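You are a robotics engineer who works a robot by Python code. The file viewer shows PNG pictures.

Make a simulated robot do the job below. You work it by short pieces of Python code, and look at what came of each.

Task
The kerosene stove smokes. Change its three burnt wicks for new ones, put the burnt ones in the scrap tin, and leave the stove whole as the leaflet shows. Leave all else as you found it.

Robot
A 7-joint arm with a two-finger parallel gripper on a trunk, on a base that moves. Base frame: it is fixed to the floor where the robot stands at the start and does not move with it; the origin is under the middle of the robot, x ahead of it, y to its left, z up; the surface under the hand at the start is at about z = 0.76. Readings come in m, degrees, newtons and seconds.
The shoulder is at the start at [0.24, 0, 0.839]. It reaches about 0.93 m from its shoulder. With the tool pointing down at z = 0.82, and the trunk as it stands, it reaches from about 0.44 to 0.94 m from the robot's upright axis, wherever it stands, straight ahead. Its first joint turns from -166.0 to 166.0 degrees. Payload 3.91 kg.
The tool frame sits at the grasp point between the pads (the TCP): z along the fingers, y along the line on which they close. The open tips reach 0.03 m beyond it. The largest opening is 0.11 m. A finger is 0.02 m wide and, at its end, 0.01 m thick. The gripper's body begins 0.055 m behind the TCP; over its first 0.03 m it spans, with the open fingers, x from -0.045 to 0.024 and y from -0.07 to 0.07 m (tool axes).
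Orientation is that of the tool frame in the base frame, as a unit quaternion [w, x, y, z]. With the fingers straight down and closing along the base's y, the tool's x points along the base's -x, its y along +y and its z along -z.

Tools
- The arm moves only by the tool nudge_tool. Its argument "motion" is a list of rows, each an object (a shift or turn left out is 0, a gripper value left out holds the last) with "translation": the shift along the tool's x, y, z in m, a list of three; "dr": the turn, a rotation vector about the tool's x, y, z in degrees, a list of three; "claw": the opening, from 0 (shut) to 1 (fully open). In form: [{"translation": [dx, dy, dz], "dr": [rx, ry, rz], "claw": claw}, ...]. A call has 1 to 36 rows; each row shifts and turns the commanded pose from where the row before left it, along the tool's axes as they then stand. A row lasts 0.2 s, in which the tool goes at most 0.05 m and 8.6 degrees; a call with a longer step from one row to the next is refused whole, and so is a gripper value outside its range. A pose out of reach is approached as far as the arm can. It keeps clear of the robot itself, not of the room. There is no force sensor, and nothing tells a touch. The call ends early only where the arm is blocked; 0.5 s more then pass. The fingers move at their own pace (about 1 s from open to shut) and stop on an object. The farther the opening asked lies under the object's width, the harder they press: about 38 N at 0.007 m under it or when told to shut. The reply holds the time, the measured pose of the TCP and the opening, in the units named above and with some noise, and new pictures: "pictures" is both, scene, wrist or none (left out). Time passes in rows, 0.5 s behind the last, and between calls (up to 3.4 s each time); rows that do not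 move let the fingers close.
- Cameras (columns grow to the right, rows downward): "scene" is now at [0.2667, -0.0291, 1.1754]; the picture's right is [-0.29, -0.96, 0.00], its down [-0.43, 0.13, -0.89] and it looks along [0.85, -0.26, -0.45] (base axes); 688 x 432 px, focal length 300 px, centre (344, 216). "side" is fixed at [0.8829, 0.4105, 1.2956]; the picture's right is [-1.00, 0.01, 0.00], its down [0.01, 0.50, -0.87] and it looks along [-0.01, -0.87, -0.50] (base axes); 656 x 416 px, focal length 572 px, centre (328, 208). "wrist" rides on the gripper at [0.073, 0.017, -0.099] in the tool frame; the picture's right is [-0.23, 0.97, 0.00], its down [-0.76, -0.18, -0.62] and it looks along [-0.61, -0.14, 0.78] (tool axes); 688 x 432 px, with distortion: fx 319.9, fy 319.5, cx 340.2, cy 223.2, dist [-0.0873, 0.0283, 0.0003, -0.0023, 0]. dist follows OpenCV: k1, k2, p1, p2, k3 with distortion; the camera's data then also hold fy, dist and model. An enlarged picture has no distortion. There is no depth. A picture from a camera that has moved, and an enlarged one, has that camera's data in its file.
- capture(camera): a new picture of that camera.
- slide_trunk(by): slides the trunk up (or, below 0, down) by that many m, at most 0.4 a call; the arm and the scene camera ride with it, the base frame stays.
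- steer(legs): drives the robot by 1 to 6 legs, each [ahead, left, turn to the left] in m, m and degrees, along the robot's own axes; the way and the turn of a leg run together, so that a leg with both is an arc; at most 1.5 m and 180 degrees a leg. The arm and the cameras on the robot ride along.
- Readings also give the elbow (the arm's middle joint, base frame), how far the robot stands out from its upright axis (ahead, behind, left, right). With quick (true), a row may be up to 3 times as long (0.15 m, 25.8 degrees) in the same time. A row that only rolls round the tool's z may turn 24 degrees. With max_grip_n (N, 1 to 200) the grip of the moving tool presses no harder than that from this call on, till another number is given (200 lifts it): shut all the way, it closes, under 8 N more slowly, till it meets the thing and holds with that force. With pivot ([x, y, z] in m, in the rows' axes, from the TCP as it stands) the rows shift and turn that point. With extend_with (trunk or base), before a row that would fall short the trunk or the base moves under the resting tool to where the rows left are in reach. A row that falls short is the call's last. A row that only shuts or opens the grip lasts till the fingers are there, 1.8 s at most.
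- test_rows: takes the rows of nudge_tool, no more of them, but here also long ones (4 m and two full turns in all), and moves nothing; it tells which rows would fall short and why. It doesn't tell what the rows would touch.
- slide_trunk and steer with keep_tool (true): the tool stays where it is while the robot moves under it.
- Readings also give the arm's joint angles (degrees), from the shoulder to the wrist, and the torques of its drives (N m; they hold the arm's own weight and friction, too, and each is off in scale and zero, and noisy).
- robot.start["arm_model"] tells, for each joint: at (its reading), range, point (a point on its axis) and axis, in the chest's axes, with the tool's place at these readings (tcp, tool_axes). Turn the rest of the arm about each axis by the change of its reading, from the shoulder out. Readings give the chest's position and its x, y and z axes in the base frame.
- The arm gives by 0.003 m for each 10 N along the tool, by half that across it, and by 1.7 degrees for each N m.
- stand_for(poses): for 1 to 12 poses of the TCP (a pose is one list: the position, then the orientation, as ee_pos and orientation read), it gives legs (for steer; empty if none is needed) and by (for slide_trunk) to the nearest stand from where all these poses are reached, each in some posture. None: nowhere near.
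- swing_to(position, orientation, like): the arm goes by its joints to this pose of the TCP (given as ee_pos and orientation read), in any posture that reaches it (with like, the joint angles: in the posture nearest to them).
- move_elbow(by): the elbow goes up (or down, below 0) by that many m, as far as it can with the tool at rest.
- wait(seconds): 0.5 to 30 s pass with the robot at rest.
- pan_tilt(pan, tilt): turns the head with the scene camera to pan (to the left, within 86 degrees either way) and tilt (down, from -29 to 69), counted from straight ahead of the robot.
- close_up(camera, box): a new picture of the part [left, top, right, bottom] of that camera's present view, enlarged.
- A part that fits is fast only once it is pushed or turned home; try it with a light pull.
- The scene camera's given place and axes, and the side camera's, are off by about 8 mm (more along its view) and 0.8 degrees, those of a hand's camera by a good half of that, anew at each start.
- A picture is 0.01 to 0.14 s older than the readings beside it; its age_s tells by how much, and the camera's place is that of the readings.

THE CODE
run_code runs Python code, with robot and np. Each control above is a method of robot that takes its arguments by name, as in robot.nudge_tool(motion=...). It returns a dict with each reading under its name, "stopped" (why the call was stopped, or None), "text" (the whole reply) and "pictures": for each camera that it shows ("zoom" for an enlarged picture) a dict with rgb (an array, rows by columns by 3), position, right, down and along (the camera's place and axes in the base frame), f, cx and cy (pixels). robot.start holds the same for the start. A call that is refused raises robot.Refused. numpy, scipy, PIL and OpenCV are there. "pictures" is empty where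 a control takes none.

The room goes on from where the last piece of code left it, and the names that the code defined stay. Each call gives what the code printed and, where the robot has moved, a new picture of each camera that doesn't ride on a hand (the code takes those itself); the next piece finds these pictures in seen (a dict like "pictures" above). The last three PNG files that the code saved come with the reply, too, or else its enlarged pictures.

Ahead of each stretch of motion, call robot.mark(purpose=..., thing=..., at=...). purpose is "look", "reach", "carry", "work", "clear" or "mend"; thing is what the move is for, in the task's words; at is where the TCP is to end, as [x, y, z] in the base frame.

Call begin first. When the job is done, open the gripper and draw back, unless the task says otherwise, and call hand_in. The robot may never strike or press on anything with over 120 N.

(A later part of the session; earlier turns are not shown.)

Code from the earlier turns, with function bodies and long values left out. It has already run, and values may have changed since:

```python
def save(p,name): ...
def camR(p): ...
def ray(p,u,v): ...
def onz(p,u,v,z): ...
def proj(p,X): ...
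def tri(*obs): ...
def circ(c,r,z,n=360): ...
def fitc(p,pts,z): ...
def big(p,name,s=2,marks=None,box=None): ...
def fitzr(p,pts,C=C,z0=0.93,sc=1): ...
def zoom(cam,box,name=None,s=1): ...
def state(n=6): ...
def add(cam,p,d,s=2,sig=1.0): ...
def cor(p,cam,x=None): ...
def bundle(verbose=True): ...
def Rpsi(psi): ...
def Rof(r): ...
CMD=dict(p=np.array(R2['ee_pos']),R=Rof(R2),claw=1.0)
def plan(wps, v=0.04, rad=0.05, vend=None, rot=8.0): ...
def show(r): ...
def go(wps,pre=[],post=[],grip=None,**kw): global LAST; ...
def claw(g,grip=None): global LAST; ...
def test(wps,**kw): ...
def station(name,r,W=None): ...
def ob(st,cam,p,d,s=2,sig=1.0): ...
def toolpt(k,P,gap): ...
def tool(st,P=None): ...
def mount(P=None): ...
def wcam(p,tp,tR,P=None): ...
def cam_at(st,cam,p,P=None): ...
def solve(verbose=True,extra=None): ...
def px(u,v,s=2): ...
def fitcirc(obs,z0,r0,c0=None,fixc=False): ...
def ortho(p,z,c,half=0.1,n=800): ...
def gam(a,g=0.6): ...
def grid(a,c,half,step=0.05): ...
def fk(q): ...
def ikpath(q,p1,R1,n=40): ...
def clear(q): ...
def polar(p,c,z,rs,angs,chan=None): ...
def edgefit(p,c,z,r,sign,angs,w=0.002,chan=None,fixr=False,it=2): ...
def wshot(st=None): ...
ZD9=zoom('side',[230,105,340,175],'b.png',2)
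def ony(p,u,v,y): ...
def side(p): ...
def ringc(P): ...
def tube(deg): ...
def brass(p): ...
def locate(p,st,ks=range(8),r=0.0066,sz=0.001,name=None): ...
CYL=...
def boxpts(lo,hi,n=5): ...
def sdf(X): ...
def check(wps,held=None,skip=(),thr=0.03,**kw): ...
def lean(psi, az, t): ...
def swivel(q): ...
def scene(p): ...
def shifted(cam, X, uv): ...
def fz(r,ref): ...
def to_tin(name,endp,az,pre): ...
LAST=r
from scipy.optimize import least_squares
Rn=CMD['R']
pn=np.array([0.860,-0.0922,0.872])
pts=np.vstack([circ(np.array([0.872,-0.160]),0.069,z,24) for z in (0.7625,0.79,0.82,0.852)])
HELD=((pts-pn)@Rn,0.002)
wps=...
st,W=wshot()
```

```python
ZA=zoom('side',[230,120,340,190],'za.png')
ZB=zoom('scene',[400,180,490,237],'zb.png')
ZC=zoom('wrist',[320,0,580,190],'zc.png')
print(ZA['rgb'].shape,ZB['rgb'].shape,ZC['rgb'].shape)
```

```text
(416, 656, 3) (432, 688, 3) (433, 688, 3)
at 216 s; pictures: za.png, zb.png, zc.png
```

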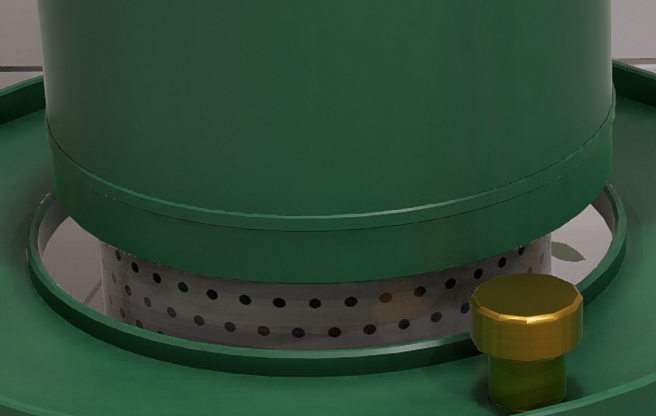

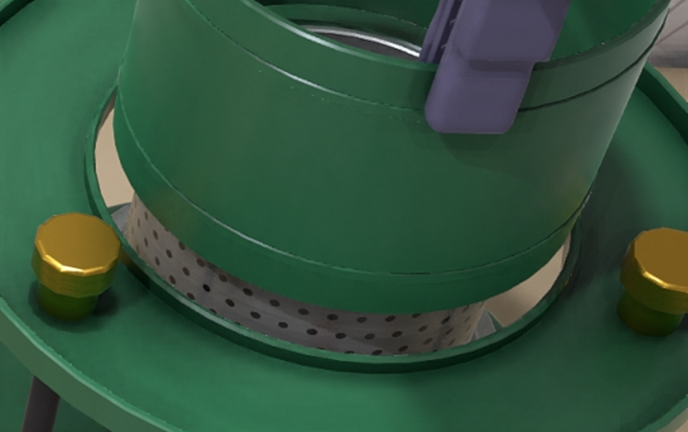

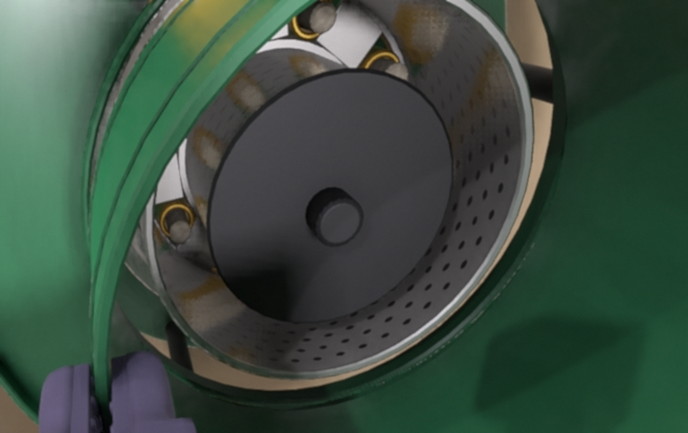

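```python
from scipy.ndimage import gaussian_filter
def greenness(p):
    a=p['rgb'].astype(float); 
    return gaussian_filter((a[...,1]-a[...,0])/(a[...,1]+a[...,0]+10),0.7)
def col_edges(p,us,v0f,v1f,thr=0.14):
    G=greenness(p); top=[];bot=[]
    for u in us:
        v0=int(v0f(u)); v1=int(v1f(u))
        g=G[v0:v1,u]; idx=np.where(g<thr)[0]
        if len(idx)<4: continue
        i=idx[0]; j=idx[-1]
        if i==0 or j==len(g)-1: continue
        top.append((u,v0+i-1+(g[i-1]-thr)/(g[i-1]-g[i])))
        bot.append((u,v0+j+(thr-g[j])/(g[j+1]-g[j])))
    return np.array(top),np.array(bot)
tA,bA=col_edges(ZA,list(range(58,465,8))+list(range(590,612,4)),lambda u:170,lambda u:365)
tB,bB=col_edges(ZB,list(range(124,565,8)),lambda u:150 if u<200 else 200,lambda u:375 if u>140 else 275)
from PIL import Image, ImageDraw
def dots(p,sets,name,s=2):
    im=Image.fromarray(p['rgb']).resize((p['rgb'].shape[1]*s,p['rgb'].shape[0]*s),Image.LANCZOS); d=ImageDraw.Draw(im)
    for P,c in sets:
        for u,v in P: d.ellipse([(u+.5)*s-2,(v+.5)*s-2,(u+.5)*s+2,(v+.5)*s+2],fill=c)
    im.save(name)
dots(ZA,[(tA,'red'),(bA,'cyan')],'za.png'); dots(ZB,[(tB,'red'),(bB,'cyan')],'zb.png')
```

```text
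at 216 s; pictures: za.png, zb.png
```

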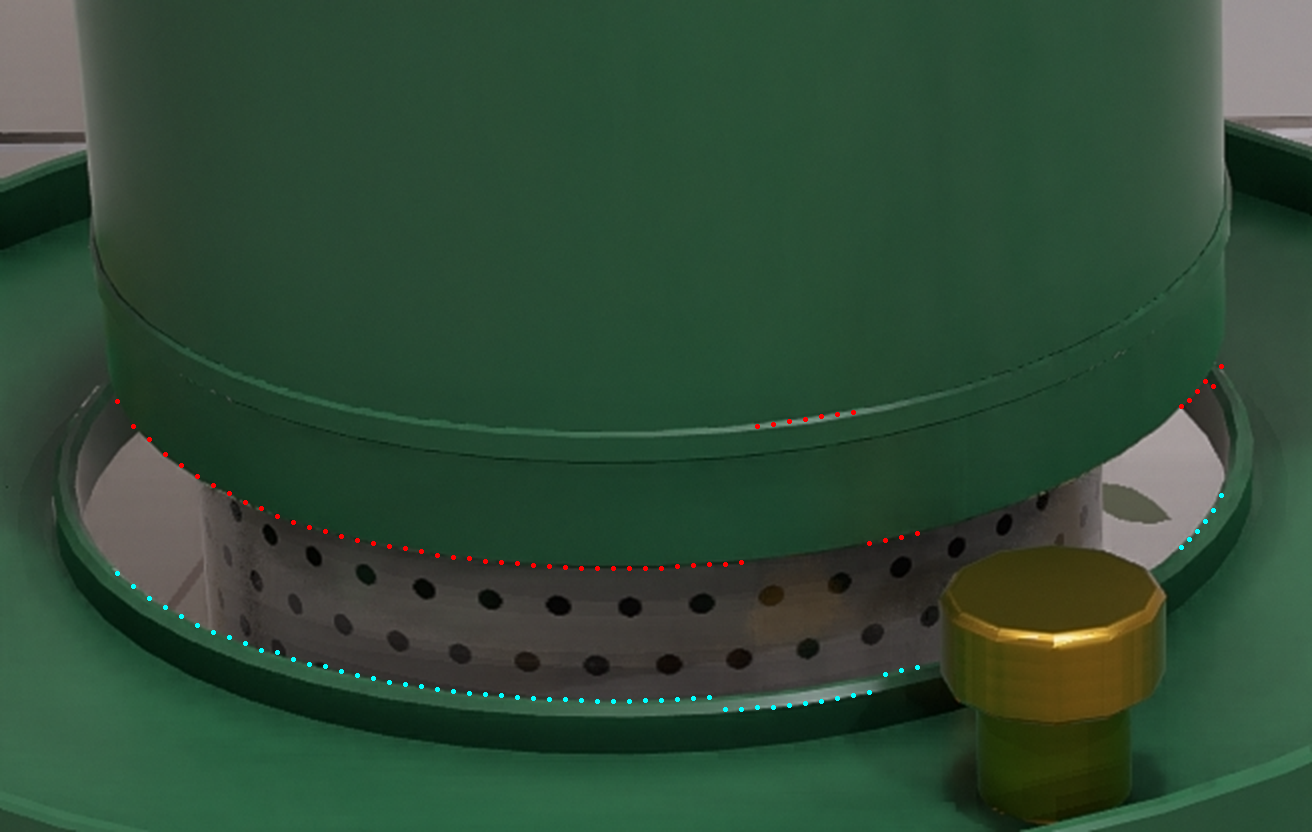

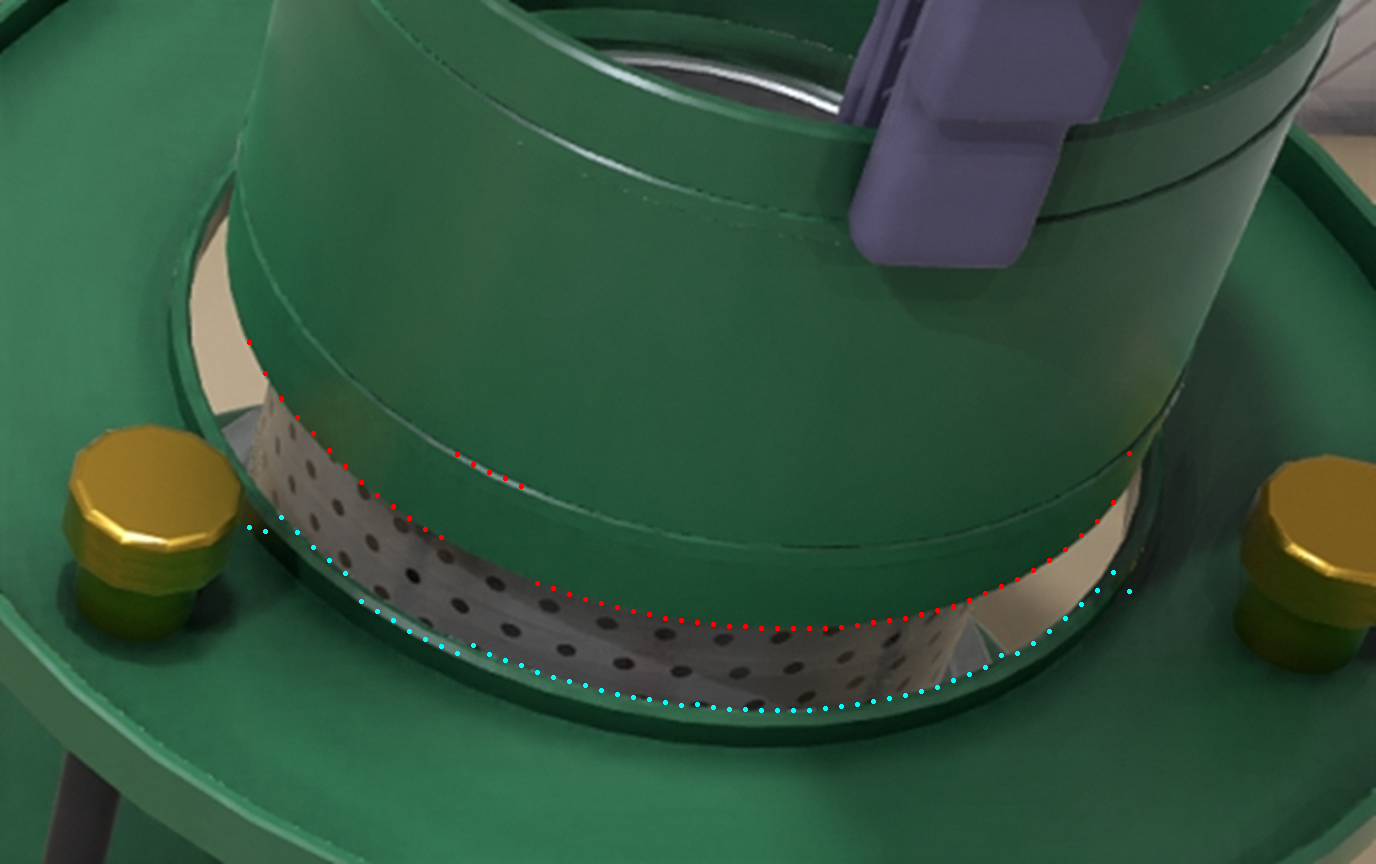

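```python
cA=side(ZA); cB=scene(ZB)
def pts_on(cam,P,z): return np.array([onz(cam,u,v,z)[:2] for u,v in P])
def rfit(Q,r0,fixr=False,c0=(0.939,-0.383)):
    f=(lambda x: np.hypot(Q[:,0]-x[0],Q[:,1]-x[1])-r0) if fixr else (lambda x: np.hypot(Q[:,0]-x[0],Q[:,1]-x[1])-x[2])
    x0=list(c0)+([] if fixr else [r0])
    s=least_squares(f,x0,loss='soft_l1',f_scale=0.0005)
    s=least_squares(f,s.x,loss='cauchy',f_scale=0.0002)
    return s.x, np.median(np.abs(s.fun))
bB2=np.vstack([bB,np.array([px(191,300),px(193,345),px(203,385)])])
tB2=np.vstack([tB,np.array([px(227,250),px(232,290)])])
bA2=np.vstack([bA,np.array([px(75,490),px(84,530)])])
for nm,cam,b in (('side',cA,bA2),('scene',cB,bB2)):
    print(nm,'lip',rfit(pts_on(cam,b,0.9345),0.0735), rfit(pts_on(cam,b,0.9345),0.0735,True))
oA=rfit(pts_on(cA,bA2,0.9345),0.0735,True)[0]; oB=rfit(pts_on(cB,bB2,0.9345),0.0735,True)[0]
for z in (0.947,0.948,0.949,0.950,0.951,0.952):
    a=rfit(pts_on(cA,tA,z),0.0705,True); b=rfit(pts_on(cB,tB2,z),0.0705,True)
    print(z,'side',np.round((a[0]-oA)*1000,1),round(a[1]*1000,2),'scene',np.round((b[0]-oB)*1000,1),round(b[1]*1000,2))
```

```text
side lip (array([ 0.9387, -0.3823,  0.074 ]), np.float64(0.00017404684702856943)) (array([ 0.9385, -0.3818]), np.float64(0.00017399415870268664))
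scene lip (array([ 0.9391, -0.3824,  0.0737]), np.float64(0.00010264246121734211)) (array([ 0.9389, -0.3823]), np.float64(0.00011402835625118346))
0.947 side [-1.4 -6.9] 0.15 scene [ 1.9 -1. ] 0.13
0.948 side [-1.8 -4.7] 0.21 scene [ 1.1 -0.6] 0.14
0.949 side [-2.  -2.6] 0.22 scene [ 0.2 -0.2] 0.15
0.95 side [-2.2 -0.6] 0.19 scene [-0.7  0.3] 0.15
0.951 side [-2.3  1.5] 0.23 scene [-1.6  0.7] 0.16
0.952 side [-2.4  3.6] 0.2 scene [-2.5  1.1] 0.18
at 216 s; pictures: none, as the robot has not moved
```

```python
refc=list(LAST['joint torques'])
go([(np.array([0.8728,-0.3842,1.054]),None,None),(np.array([0.8726,-0.3842,0.983]),None,None)],v=0.016,rad=0.003)
print(fz(LAST,refc))
st,W=wshot()
big(W,'w_now.png',2)
ZA=zoom('side',[275,110,385,180],'za.png')
ZA2=zoom('side',[230,175,345,248],'za2.png')
```

```text
t 217.2 pos [0.8723, -0.3807, 0.9852] err mm [-0.3  3.5  2.2] rot err [-0.24 -0.08 -0.  ] gap 0.003 stopped None
   q [74.8, 95.6, -87.0, 102.9, -84.0, 91.6, -61.9] tq [-0.12, 20.2, 10.46, -0.91, -0.1, 0.02, 0.04] elbow [0.5345, -0.519, 1.1762] chest z 1.1389
0.9
at 217 s; pictures: scene, side, w_now.png, za.png, za2.png
```

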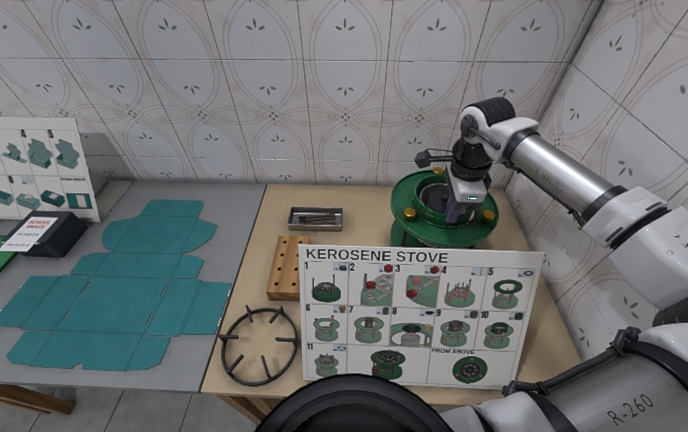

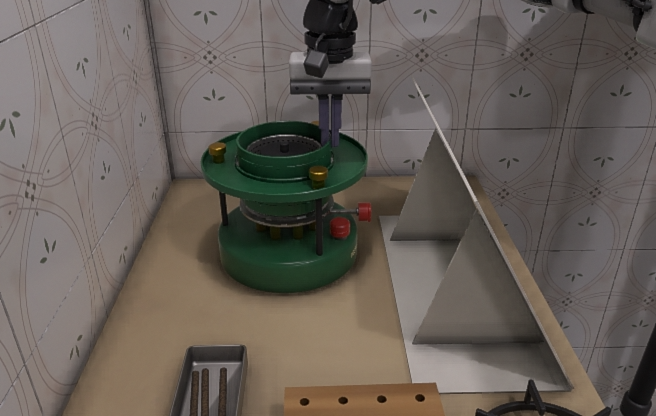

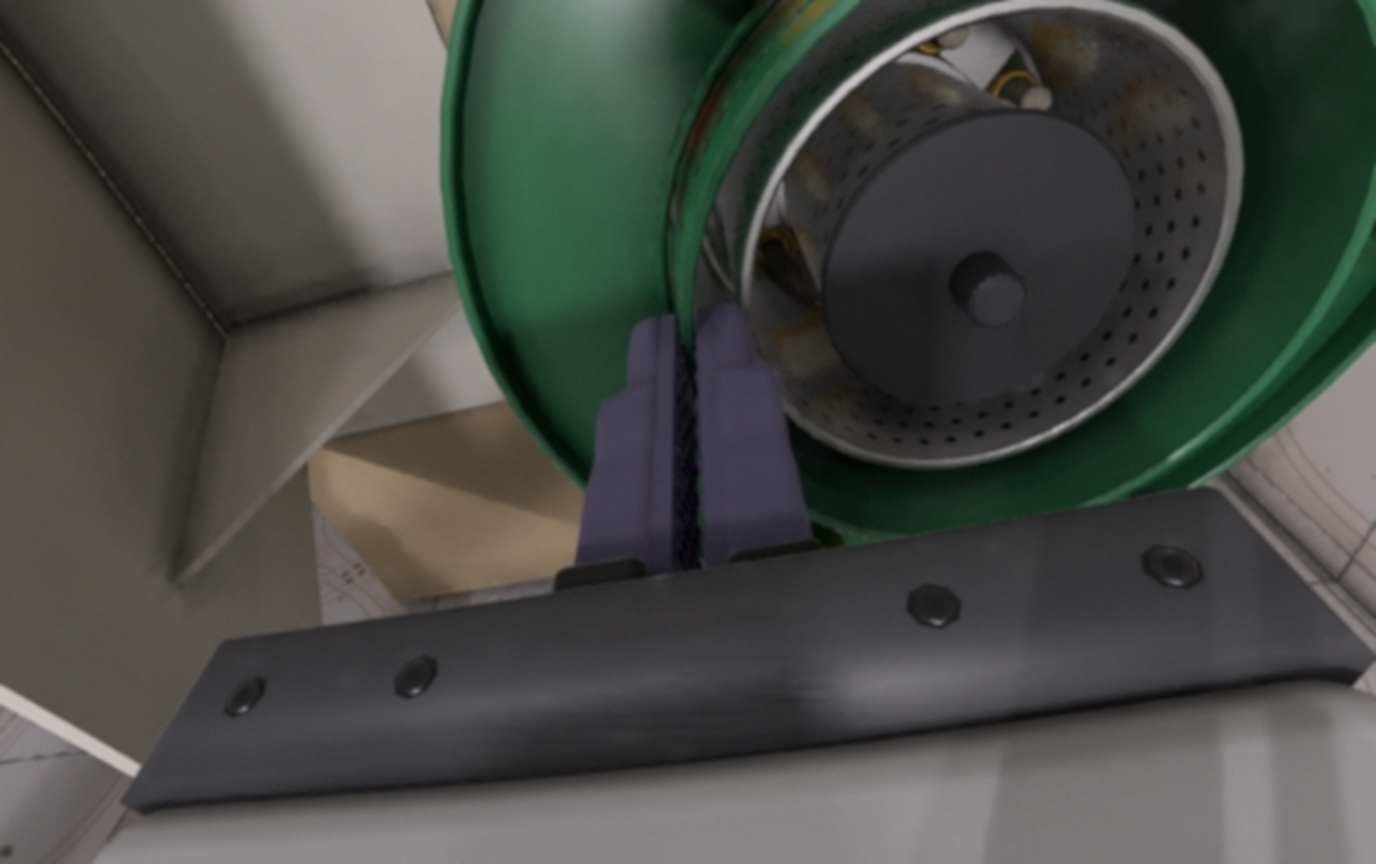

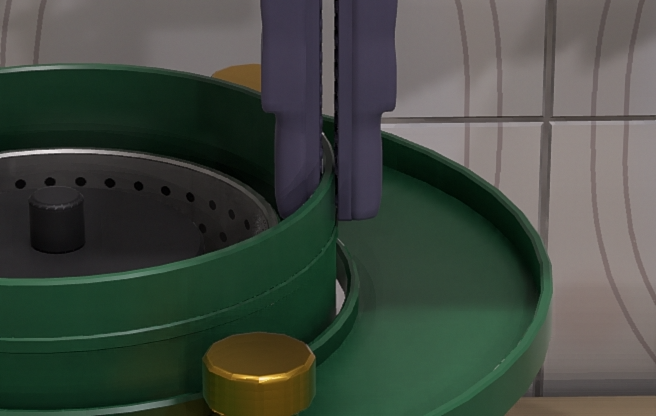

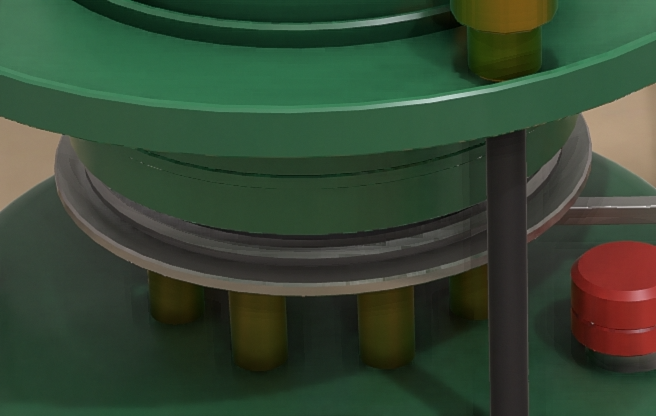

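```python
S1=robot.capture(camera='side')['pictures']['side']['rgb']
S0=robot.start['pictures']['side']['rgb']
a=np.hstack([S0[50:170,380:480],S1[50:170,380:480]])
Image.fromarray(a).resize((1200,720),Image.LANCZOS).save('cmp.png')
ZL=zoom('side',[380,60,480,124],'zl.png')
ZT=zoom('side',[230,105,340,175],'zt.png')
```

```text
at 217 s; pictures: cmp.png, zl.png, zt.png
```

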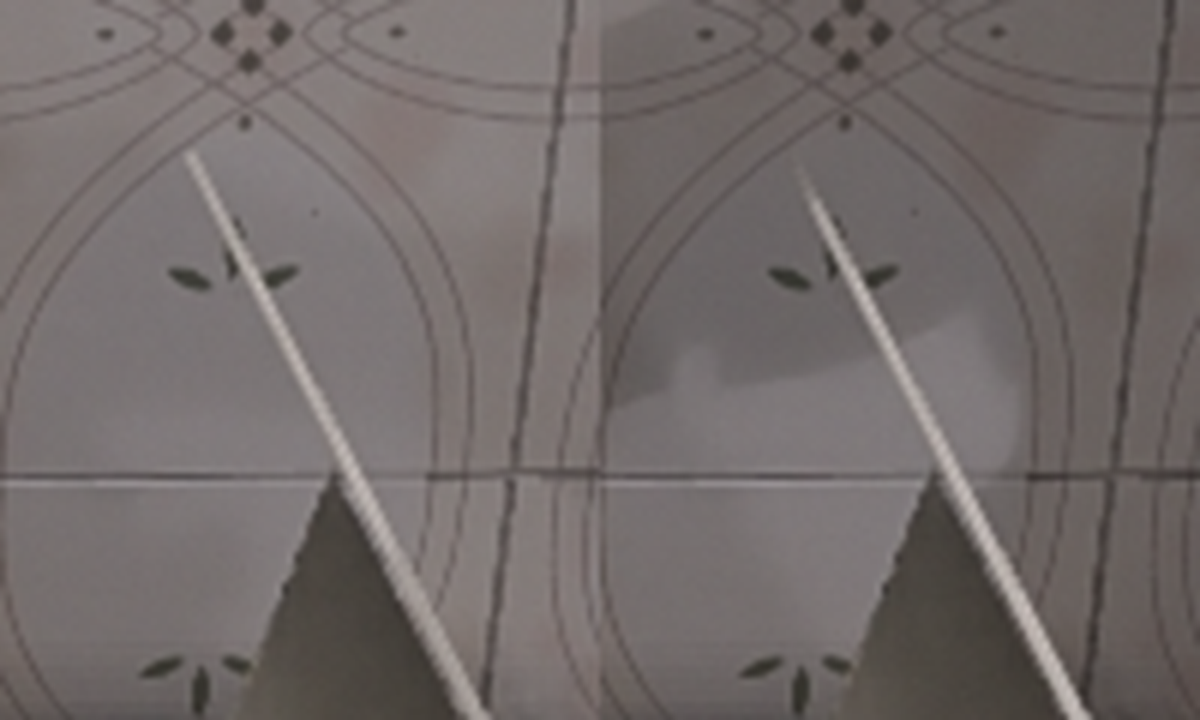

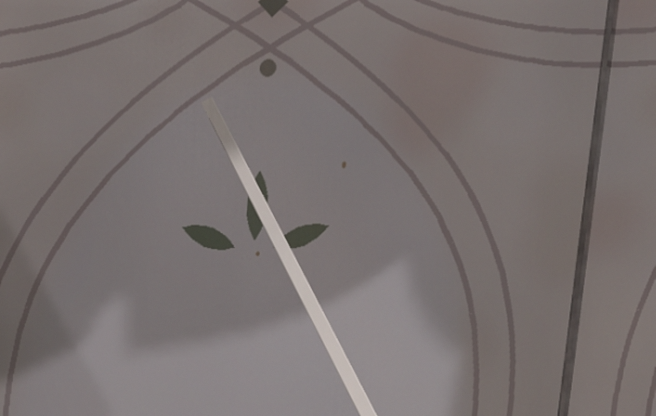

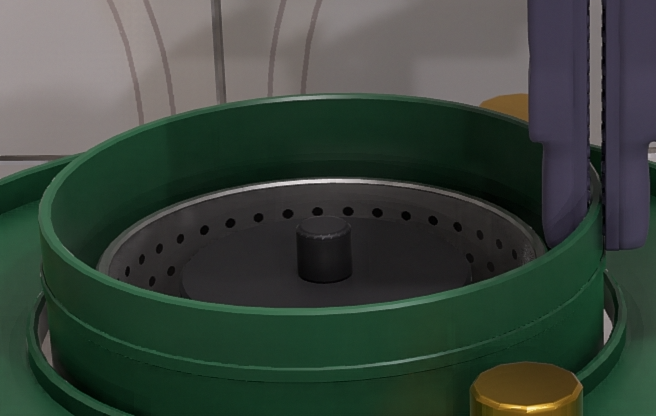

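```python
ZB=zoom('scene',[400,170,490,227],'zb.png')
cB=scene(ZB); cT=side(ZT)
c=np.array([0.9393,-0.3828])
big(cB,'zb.png',2,marks=[(circ(c,0.0705,0.966,120),'red'),(circ(np.array([0.9389,-0.3823]),0.0737,0.9345,120),'cyan'),(circ(np.array([0.9397,-0.3828]),0.0572,0.9464,120),'yellow')])
big(cT,'zt.png',2,marks=[(circ(c,0.0705,0.966,120),'red'),(circ(np.array([0.9387,-0.3823]),0.0737,0.9345,120),'cyan'),(circ(np.array([0.9397,-0.3828]),0.0572,0.9464,120),'yellow')])
```

```text
at 217 s; pictures: zb.png, zt.png
```

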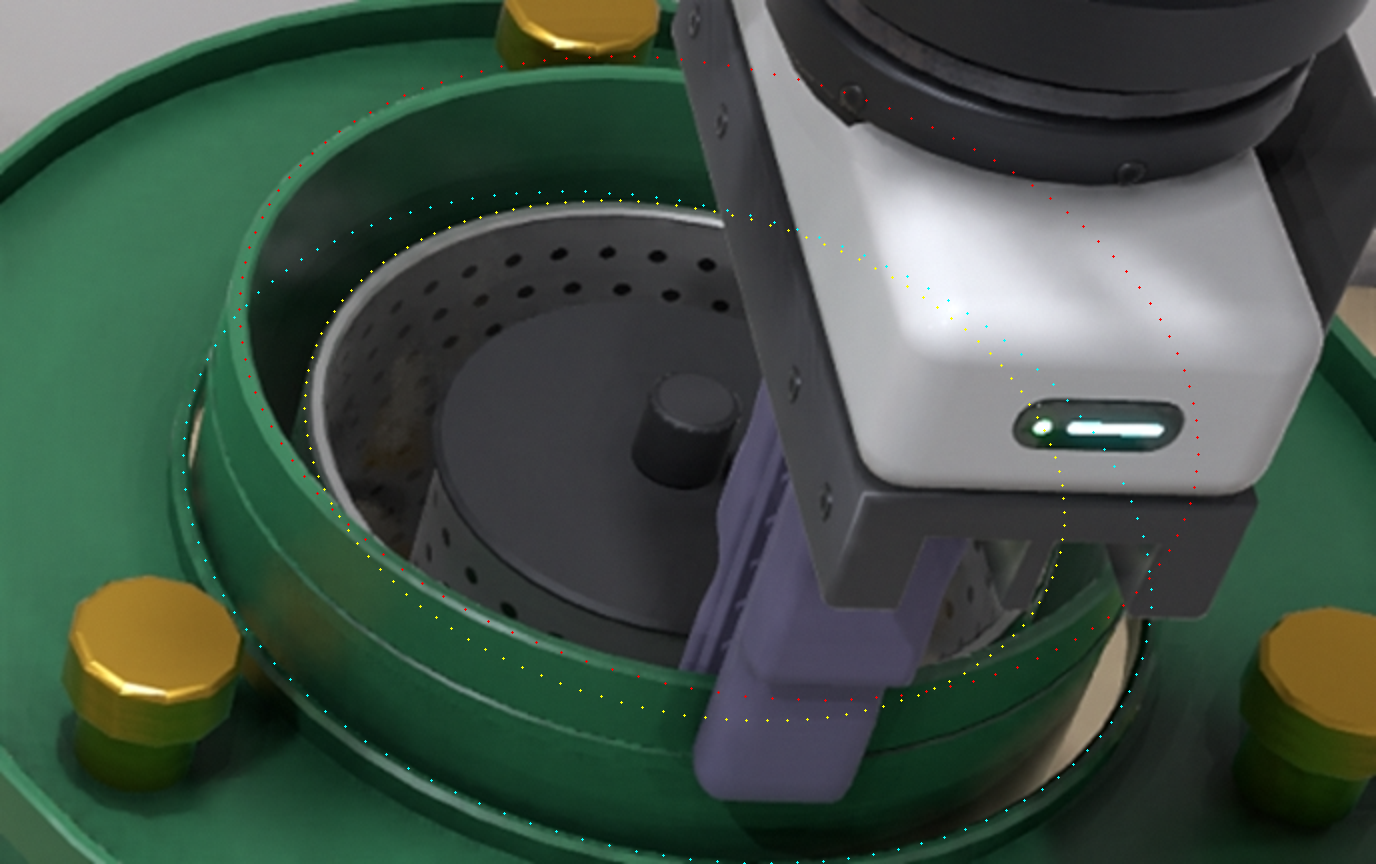

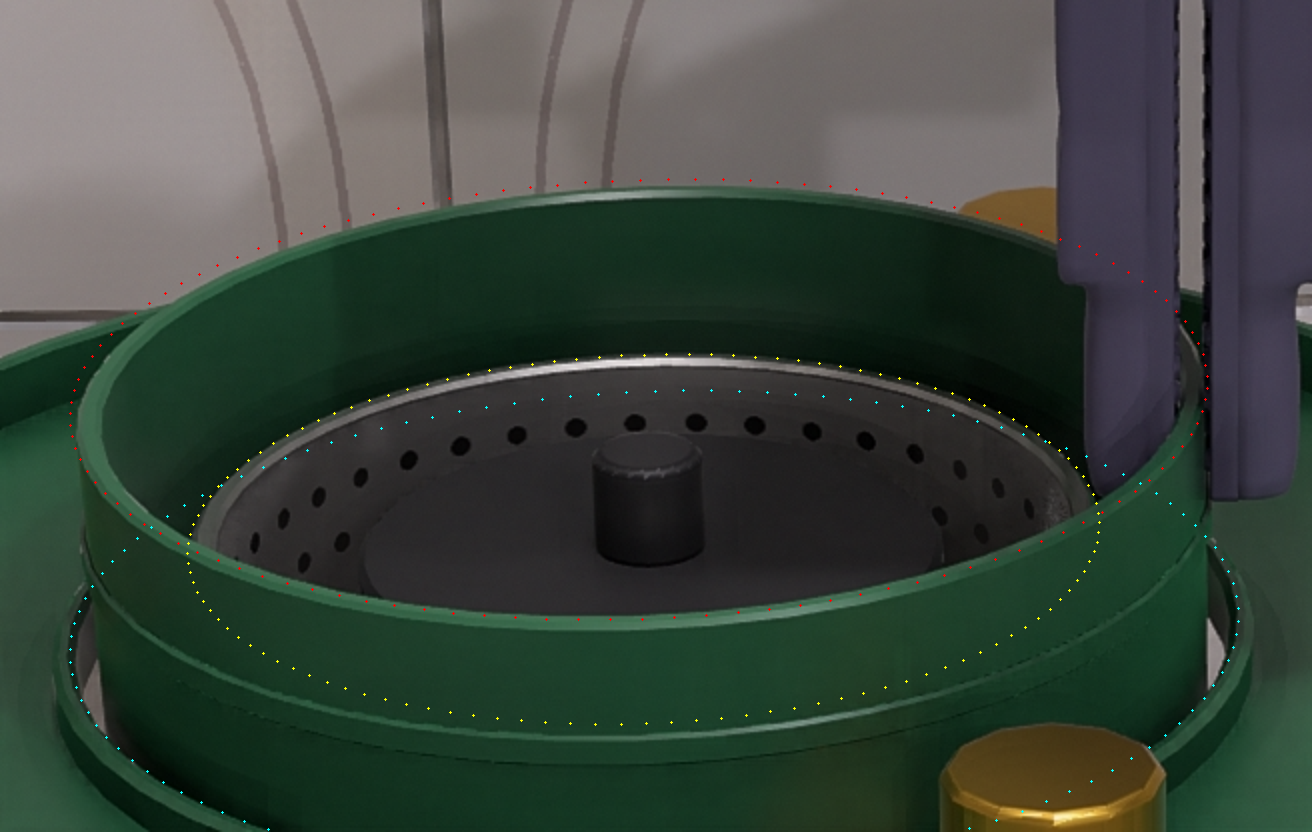

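```python
pB=[px(*a) for a in [(246,320),(290,195),(400,118),(600,80),(330,495),(420,568),(550,635),(680,670),(950,660)]]
pT=[px(*a) for a in [(104,420),(200,303),(400,225),(680,197),(1000,232),(1185,385),(1100,500),(900,577),(620,616),(400,602),(200,540)]]
for z in (0.964,0.965,0.966):
    print(z,rfit(pts_on(cB,pB,z),0.0675),rfit(pts_on(cT,pT,z),0.0675))
cw=cam_at(st,'wrist',W)
pw=[px(*a) for a in [(740,300),(790,150),(900,42),(1245,160),(1215,65),(1200,300),(1100,415),(950,470),(820,440)]]
pc=[px(*a) for a in [(693,300),(720,190),(790,80),(1365,200),(1300,322),(1200,435),(1100,495),(880,530)]]
print('sleeve',rfit(pts_on(cw,pw,0.9464),0.057),'casing',rfit(pts_on(cw,pc,0.965),0.0675))
```

```text
0.964 (array([ 0.9403, -0.3801,  0.0658]), np.float64(8.606396439600483e-05)) (array([ 0.9388, -0.3846,  0.0672]), np.float64(0.000213673751749216))
0.965 (array([ 0.9392, -0.3797,  0.0657]), np.float64(8.602144937111533e-05)) (array([ 0.9387, -0.3822,  0.067 ]), np.float64(0.0002132332109931745))
0.966 (array([ 0.9381, -0.3792,  0.0655]), np.float64(8.597905491991575e-05)) (array([ 0.9385, -0.3798,  0.0668]), np.float64(0.00021279314712503716))
sleeve (array([ 0.9413, -0.3839,  0.0575]), np.float64(0.00014628564217040313)) casing (array([ 0.9403, -0.3809,  0.0668]), np.float64(0.00016921510338367696))
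at 217 s; pictures: none, as the robot has not moved
```

```python
refc=list(LAST['joint torques'])
go([(np.array([0.8717,-0.3866,0.980]),None,None),(np.array([0.8717,-0.3866,0.9700]),None,None)],v=0.005,rad=0.001)
print(fz(LAST,refc))
ZT=zoom('side',[230,105,340,175],'zt.png')
ZA=zoom('side',[275,110,385,180],'za.png')
ZA2=zoom('side',[230,175,345,248],'za2.png')
```

```text
t 218.6 pos [0.8709, -0.3839, 0.9717] err mm [-0.8  2.7  1.7] rot err [-0.08 -0.24  0.16] gap 0.0031 stopped None
   q [75.3, 94.6, -88.1, 103.1, -85.1, 90.6, -62.4] tq [1.16, 19.04, 9.69, -1.88, -0.27, 0.27, 0.02] elbow [0.5344, -0.5212, 1.1665] chest z 1.1389
-2.5
at 219 s; pictures: scene, side, zt.png, za.png, za2.png
```

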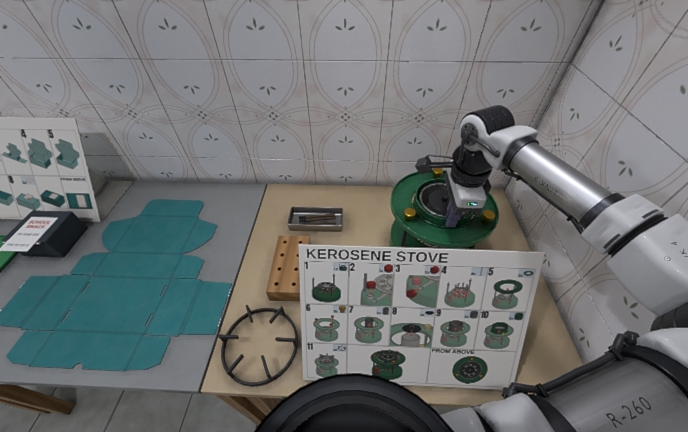

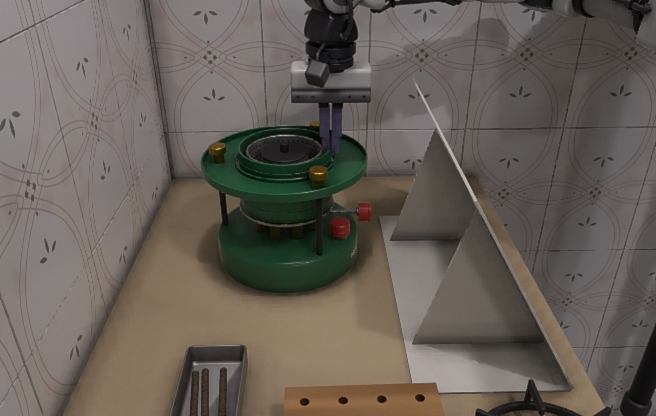

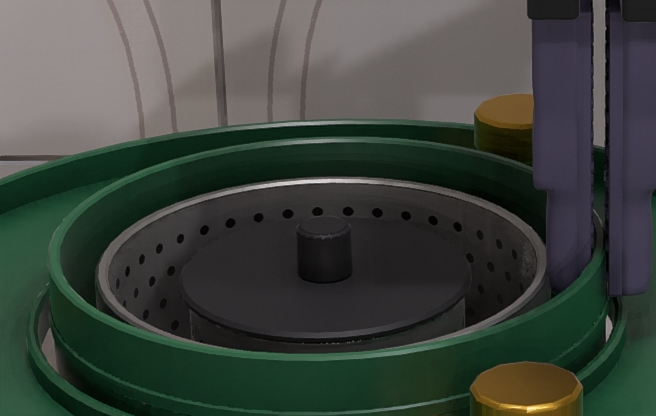

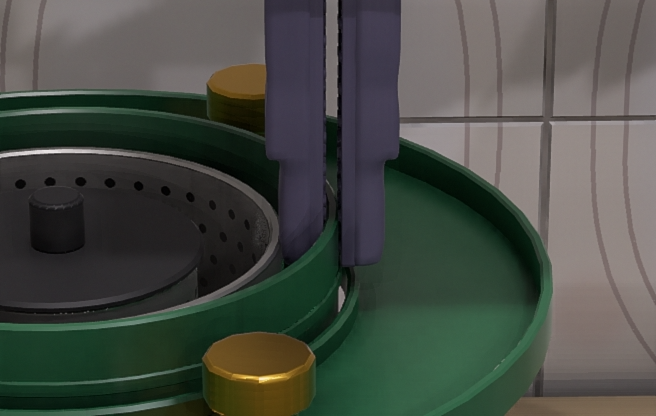

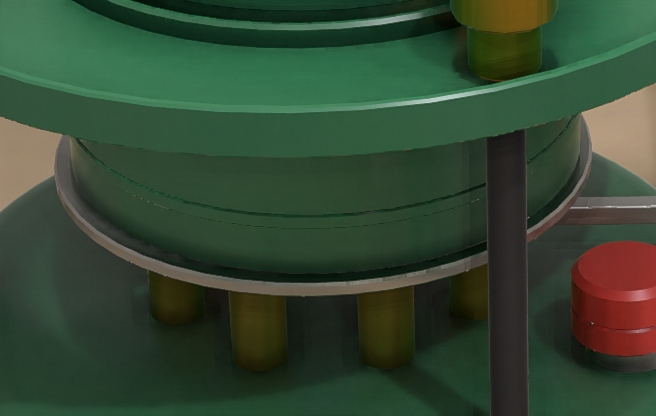

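```python
robot.mark(purpose='work',thing='green casing',at=[0.8717,-0.3864,0.9688])
go([(np.array([0.8717,-0.3866,0.9686]),None,None)],v=0.005,rad=0.001)
print(fz(LAST,refc))
ZT2=zoom('side',[230,105,340,175])
ZA3=zoom('side',[230,175,345,248],'za2.png')
def blend(a,b,name,s=2):
    A=a['rgb'].astype(float).mean(2); B=b['rgb'].astype(float).mean(2)
    im=np.clip(np.dstack([A,B,B])*2,0,255).astype(np.uint8)
    Image.fromarray(im).resize((im.shape[1]*s,im.shape[0]*s),Image.LANCZOS).save(name)
blend(ZD9,ZT2,'bl.png'); blend(ZT,ZT2,'bl2.png')
```

```text
t 219.0 pos [0.8709, -0.3842, 0.9717] err mm [-0.8  2.4  3.1] rot err [ 0.08 -0.24  0.16] gap 0.0031 stopped None
   q [75.3, 94.6, -88.1, 103.0, -85.1, 90.6, -62.5] tq [0.52, 18.41, 8.11, -1.27, -0.44, 0.08, 0.09] elbow [0.5344, -0.5212, 1.1665] chest z 1.139
-5.8
at 219 s; pictures: scene, side, za2.png, bl.png, bl2.png
```

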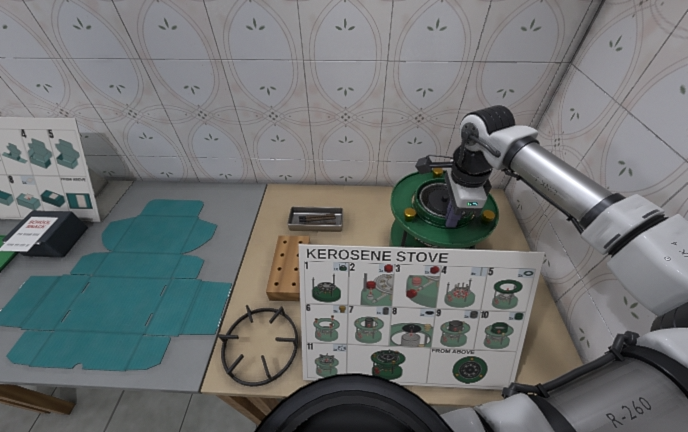

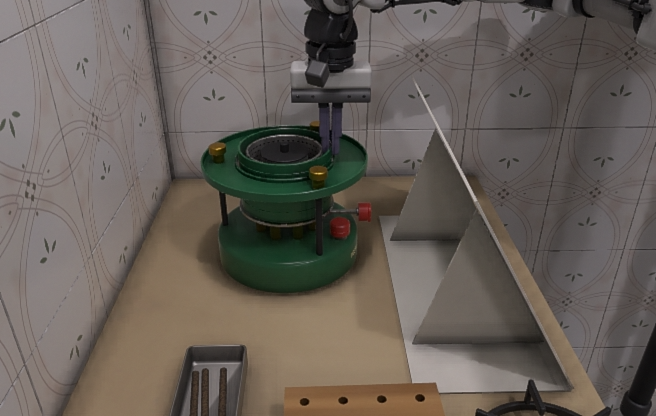

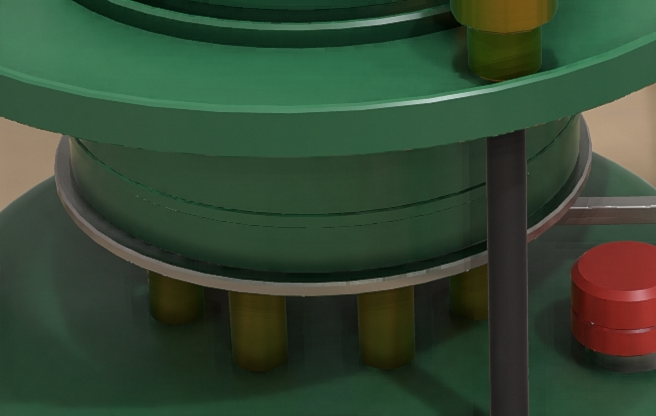

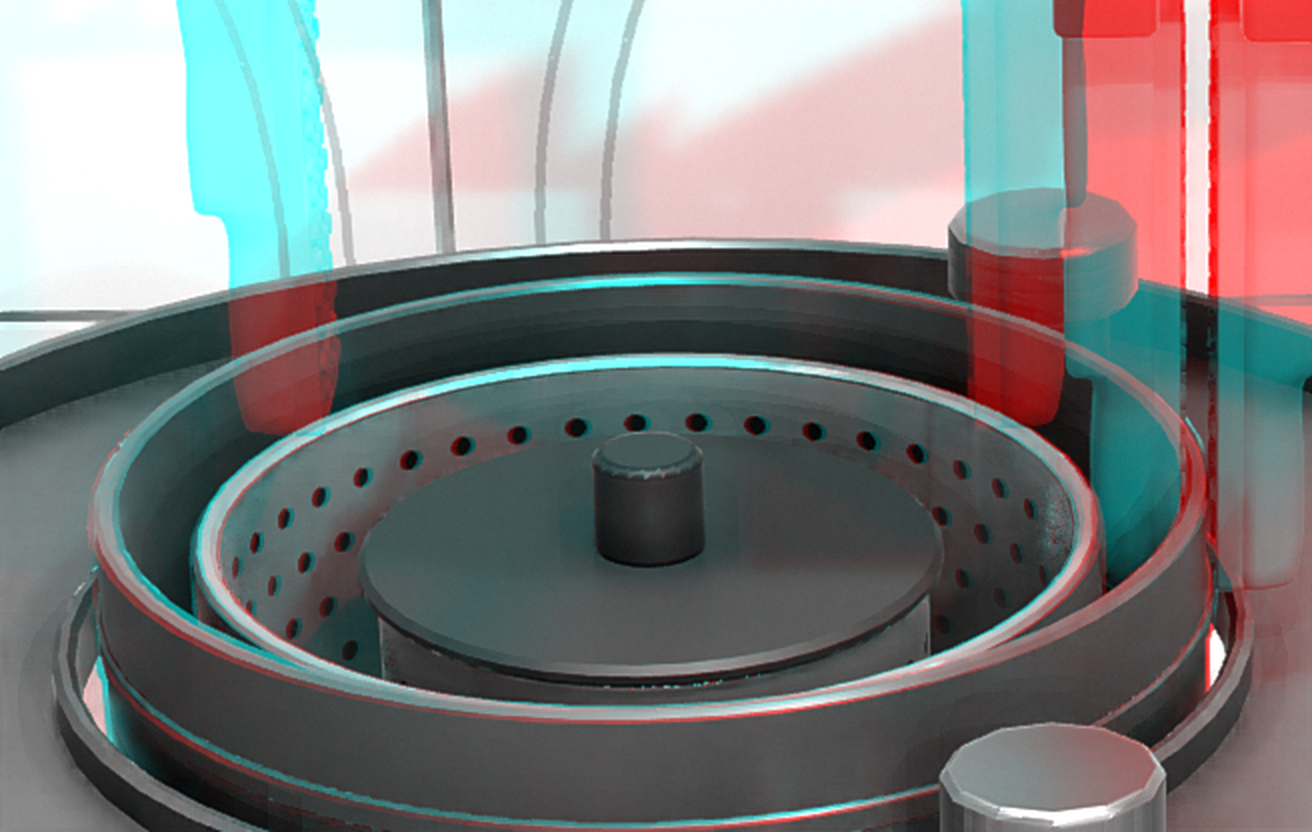

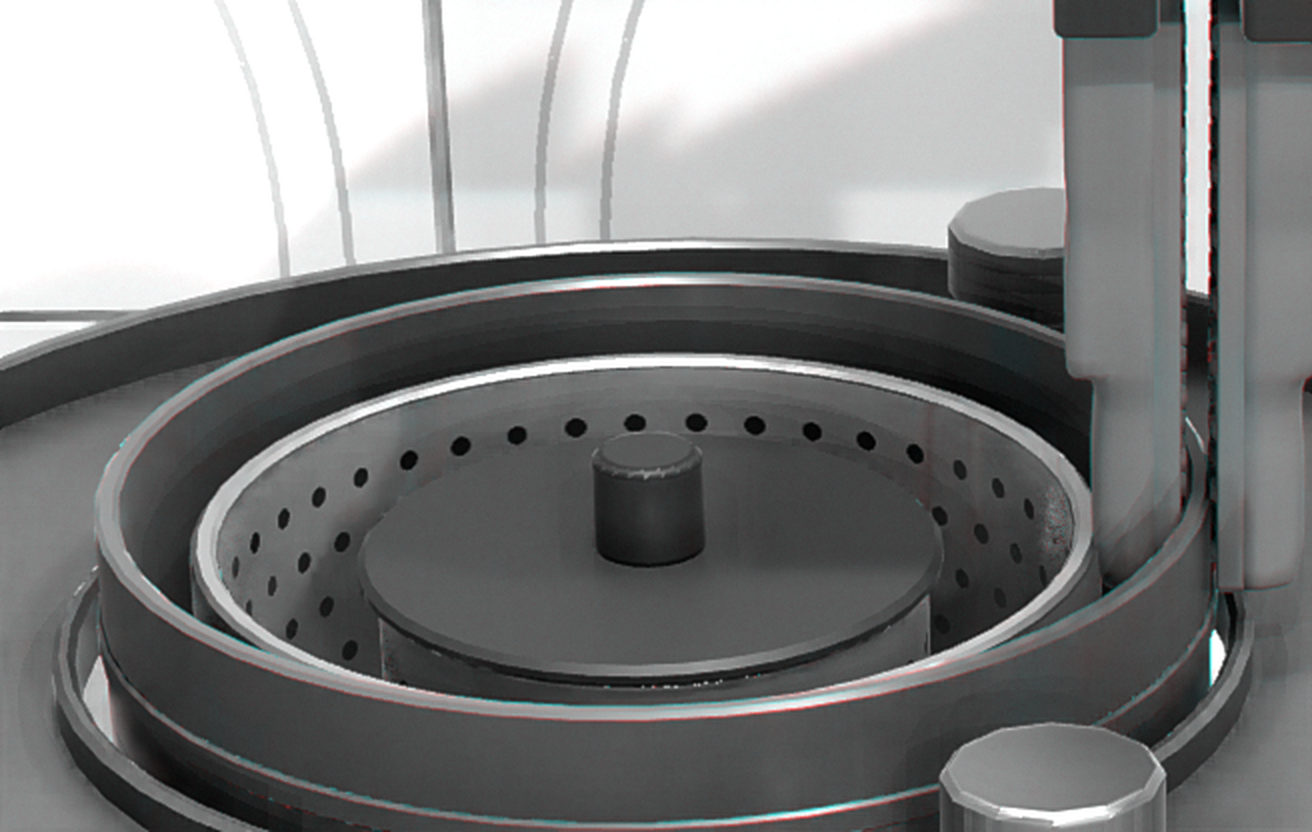

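```python
robot.mark(purpose='clear',thing='green casing',at=[0.8705,-0.3866,1.03])
rows=[{'translation':[0,-0.0003,-0.0008],'claw':0.059},{'translation':[0,-0.0009,-0.0004],'claw':0.059},{'translation':[0,0,0],'claw':0.059}]
LAST=robot.nudge_tool(motion=rows)
CMD['p']=CMD['p']+CMD['R']@np.array([0,-0.0012,-0.0012]); CMD['claw']=0.059
show(LAST); print(CMD['p'],fz(LAST,refc))
ZT3=zoom('side',[230,105,340,175])
ZA=zoom('side',[275,110,385,180],'za.png')
blend(ZT2,ZT3,'bl2.png')
```

```text
t 220.1 pos [0.8693, -0.3855, 0.972] err mm [-1.2  1.1  2.2] rot err [-0.08 -0.24  0.16] gap 0.0059 stopped None
   q [75.4, 94.6, -88.1, 103.2, -85.2, 90.6, -62.5] tq [0.18, 18.74, 9.71, -0.76, 0.03, 0.05, -0.02] elbow [0.536, -0.519, 1.1691] chest z 1.1389
[ 0.8705 -0.3866  0.9698] -3.0
at 220 s; pictures: scene, side, za.png, bl2.png
```

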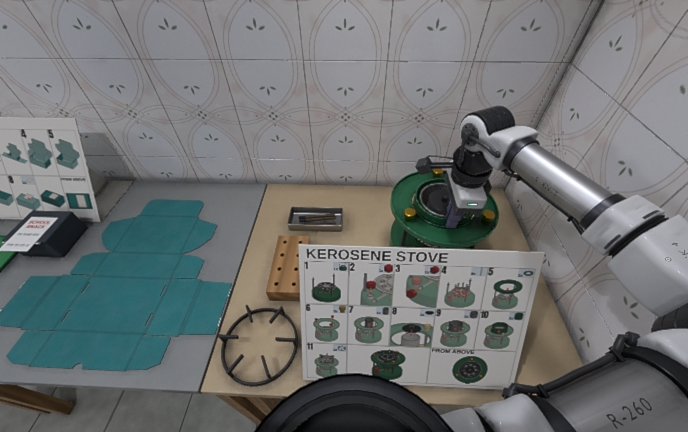

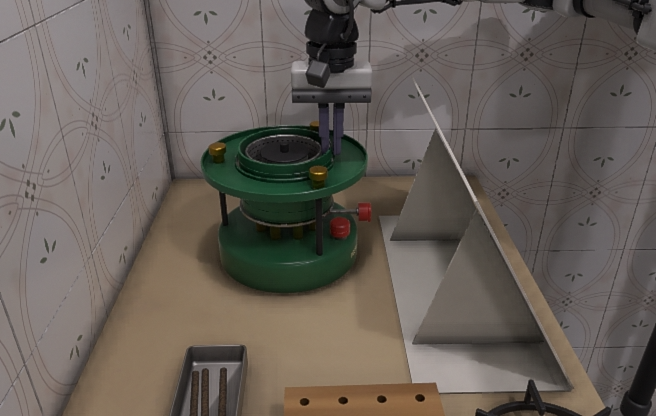

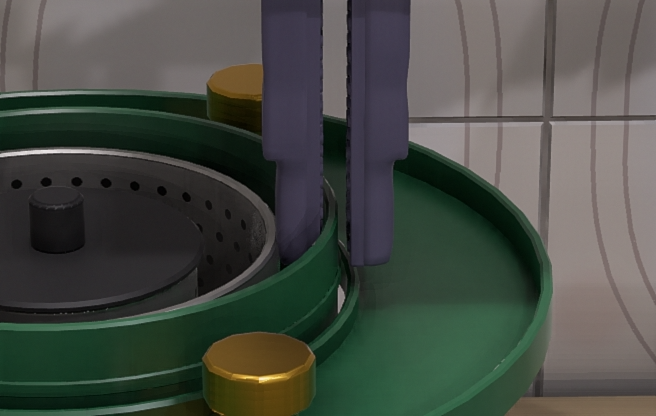

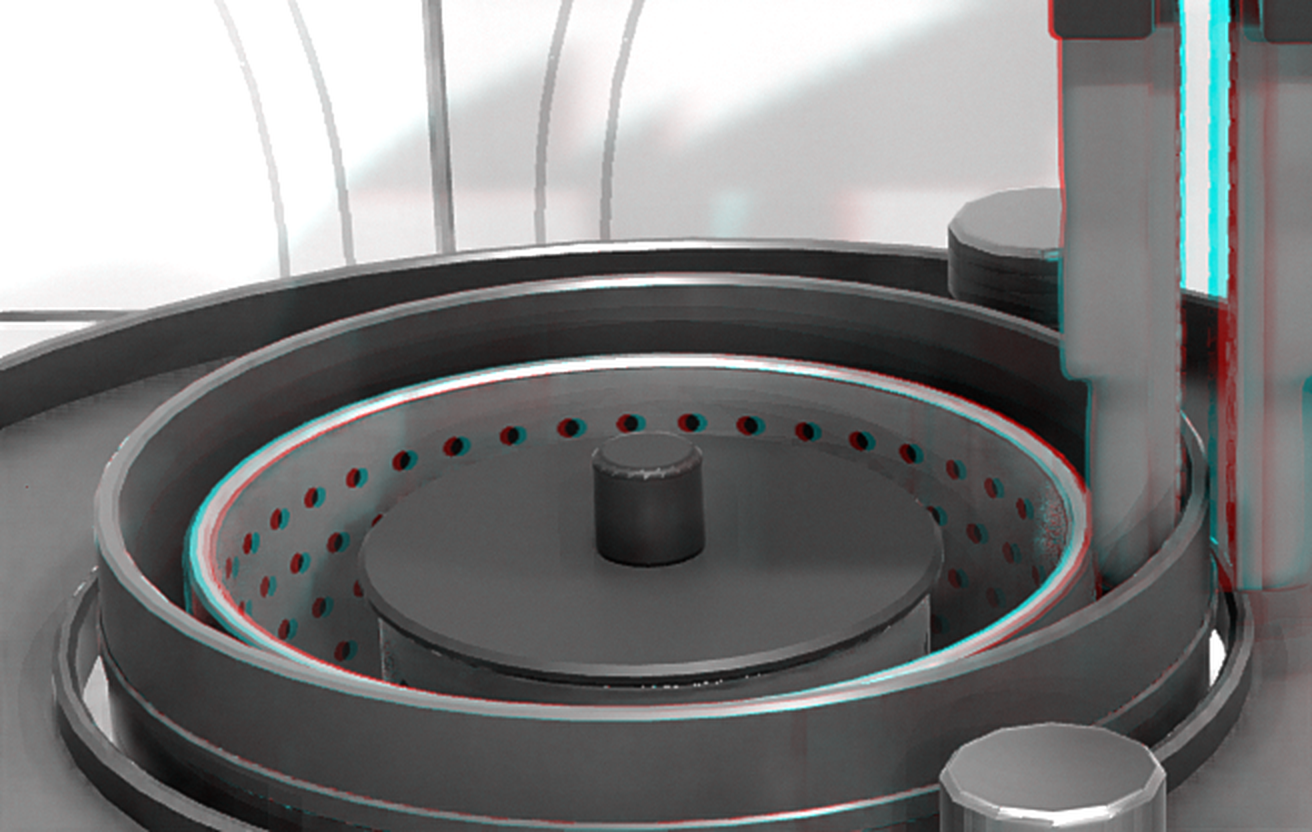

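```python
CYL['casing']=(0.9385,-0.3828,0.071,0.86,0.953)
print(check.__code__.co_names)
wps=[(np.array([0.8705,-0.3866,1.03]),None,None),(np.array([0.865,0.03,1.0]),None,0.25),(np.array([0.652,0.079,0.96]),None,0.25),(np.array([0.652,0.079,0.86]),None,0.25)]
check(wps,thr=0.05,v=0.04,rad=0.03)
rows,end=plan(wps,v=0.04,rad=0.03)
t=robot.test_rows(motion=rows); print({k:v for k,v in t.items() if k!='pictures'})
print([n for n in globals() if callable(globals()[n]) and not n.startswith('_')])
```

```text
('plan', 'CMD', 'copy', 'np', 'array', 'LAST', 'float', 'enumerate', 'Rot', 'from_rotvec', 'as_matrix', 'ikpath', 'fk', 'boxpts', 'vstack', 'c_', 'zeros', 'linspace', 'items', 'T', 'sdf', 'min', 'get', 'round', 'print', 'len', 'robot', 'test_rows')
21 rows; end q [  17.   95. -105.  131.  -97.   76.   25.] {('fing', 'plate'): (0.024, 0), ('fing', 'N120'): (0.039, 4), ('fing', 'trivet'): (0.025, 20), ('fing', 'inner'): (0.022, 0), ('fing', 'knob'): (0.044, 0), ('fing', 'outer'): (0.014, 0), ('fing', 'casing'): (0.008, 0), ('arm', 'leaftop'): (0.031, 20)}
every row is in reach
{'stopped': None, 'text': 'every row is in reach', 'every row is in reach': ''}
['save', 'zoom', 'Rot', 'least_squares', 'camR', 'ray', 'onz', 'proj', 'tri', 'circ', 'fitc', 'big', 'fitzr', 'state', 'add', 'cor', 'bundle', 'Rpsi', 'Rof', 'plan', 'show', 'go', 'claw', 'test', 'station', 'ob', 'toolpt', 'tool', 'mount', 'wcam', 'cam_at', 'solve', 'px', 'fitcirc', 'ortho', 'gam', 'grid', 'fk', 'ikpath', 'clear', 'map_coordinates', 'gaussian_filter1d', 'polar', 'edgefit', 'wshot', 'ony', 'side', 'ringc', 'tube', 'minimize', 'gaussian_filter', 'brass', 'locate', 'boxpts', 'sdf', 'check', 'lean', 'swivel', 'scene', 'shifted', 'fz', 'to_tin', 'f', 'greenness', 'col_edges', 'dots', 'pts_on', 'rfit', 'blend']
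at 220 s; pictures: scene, side
```

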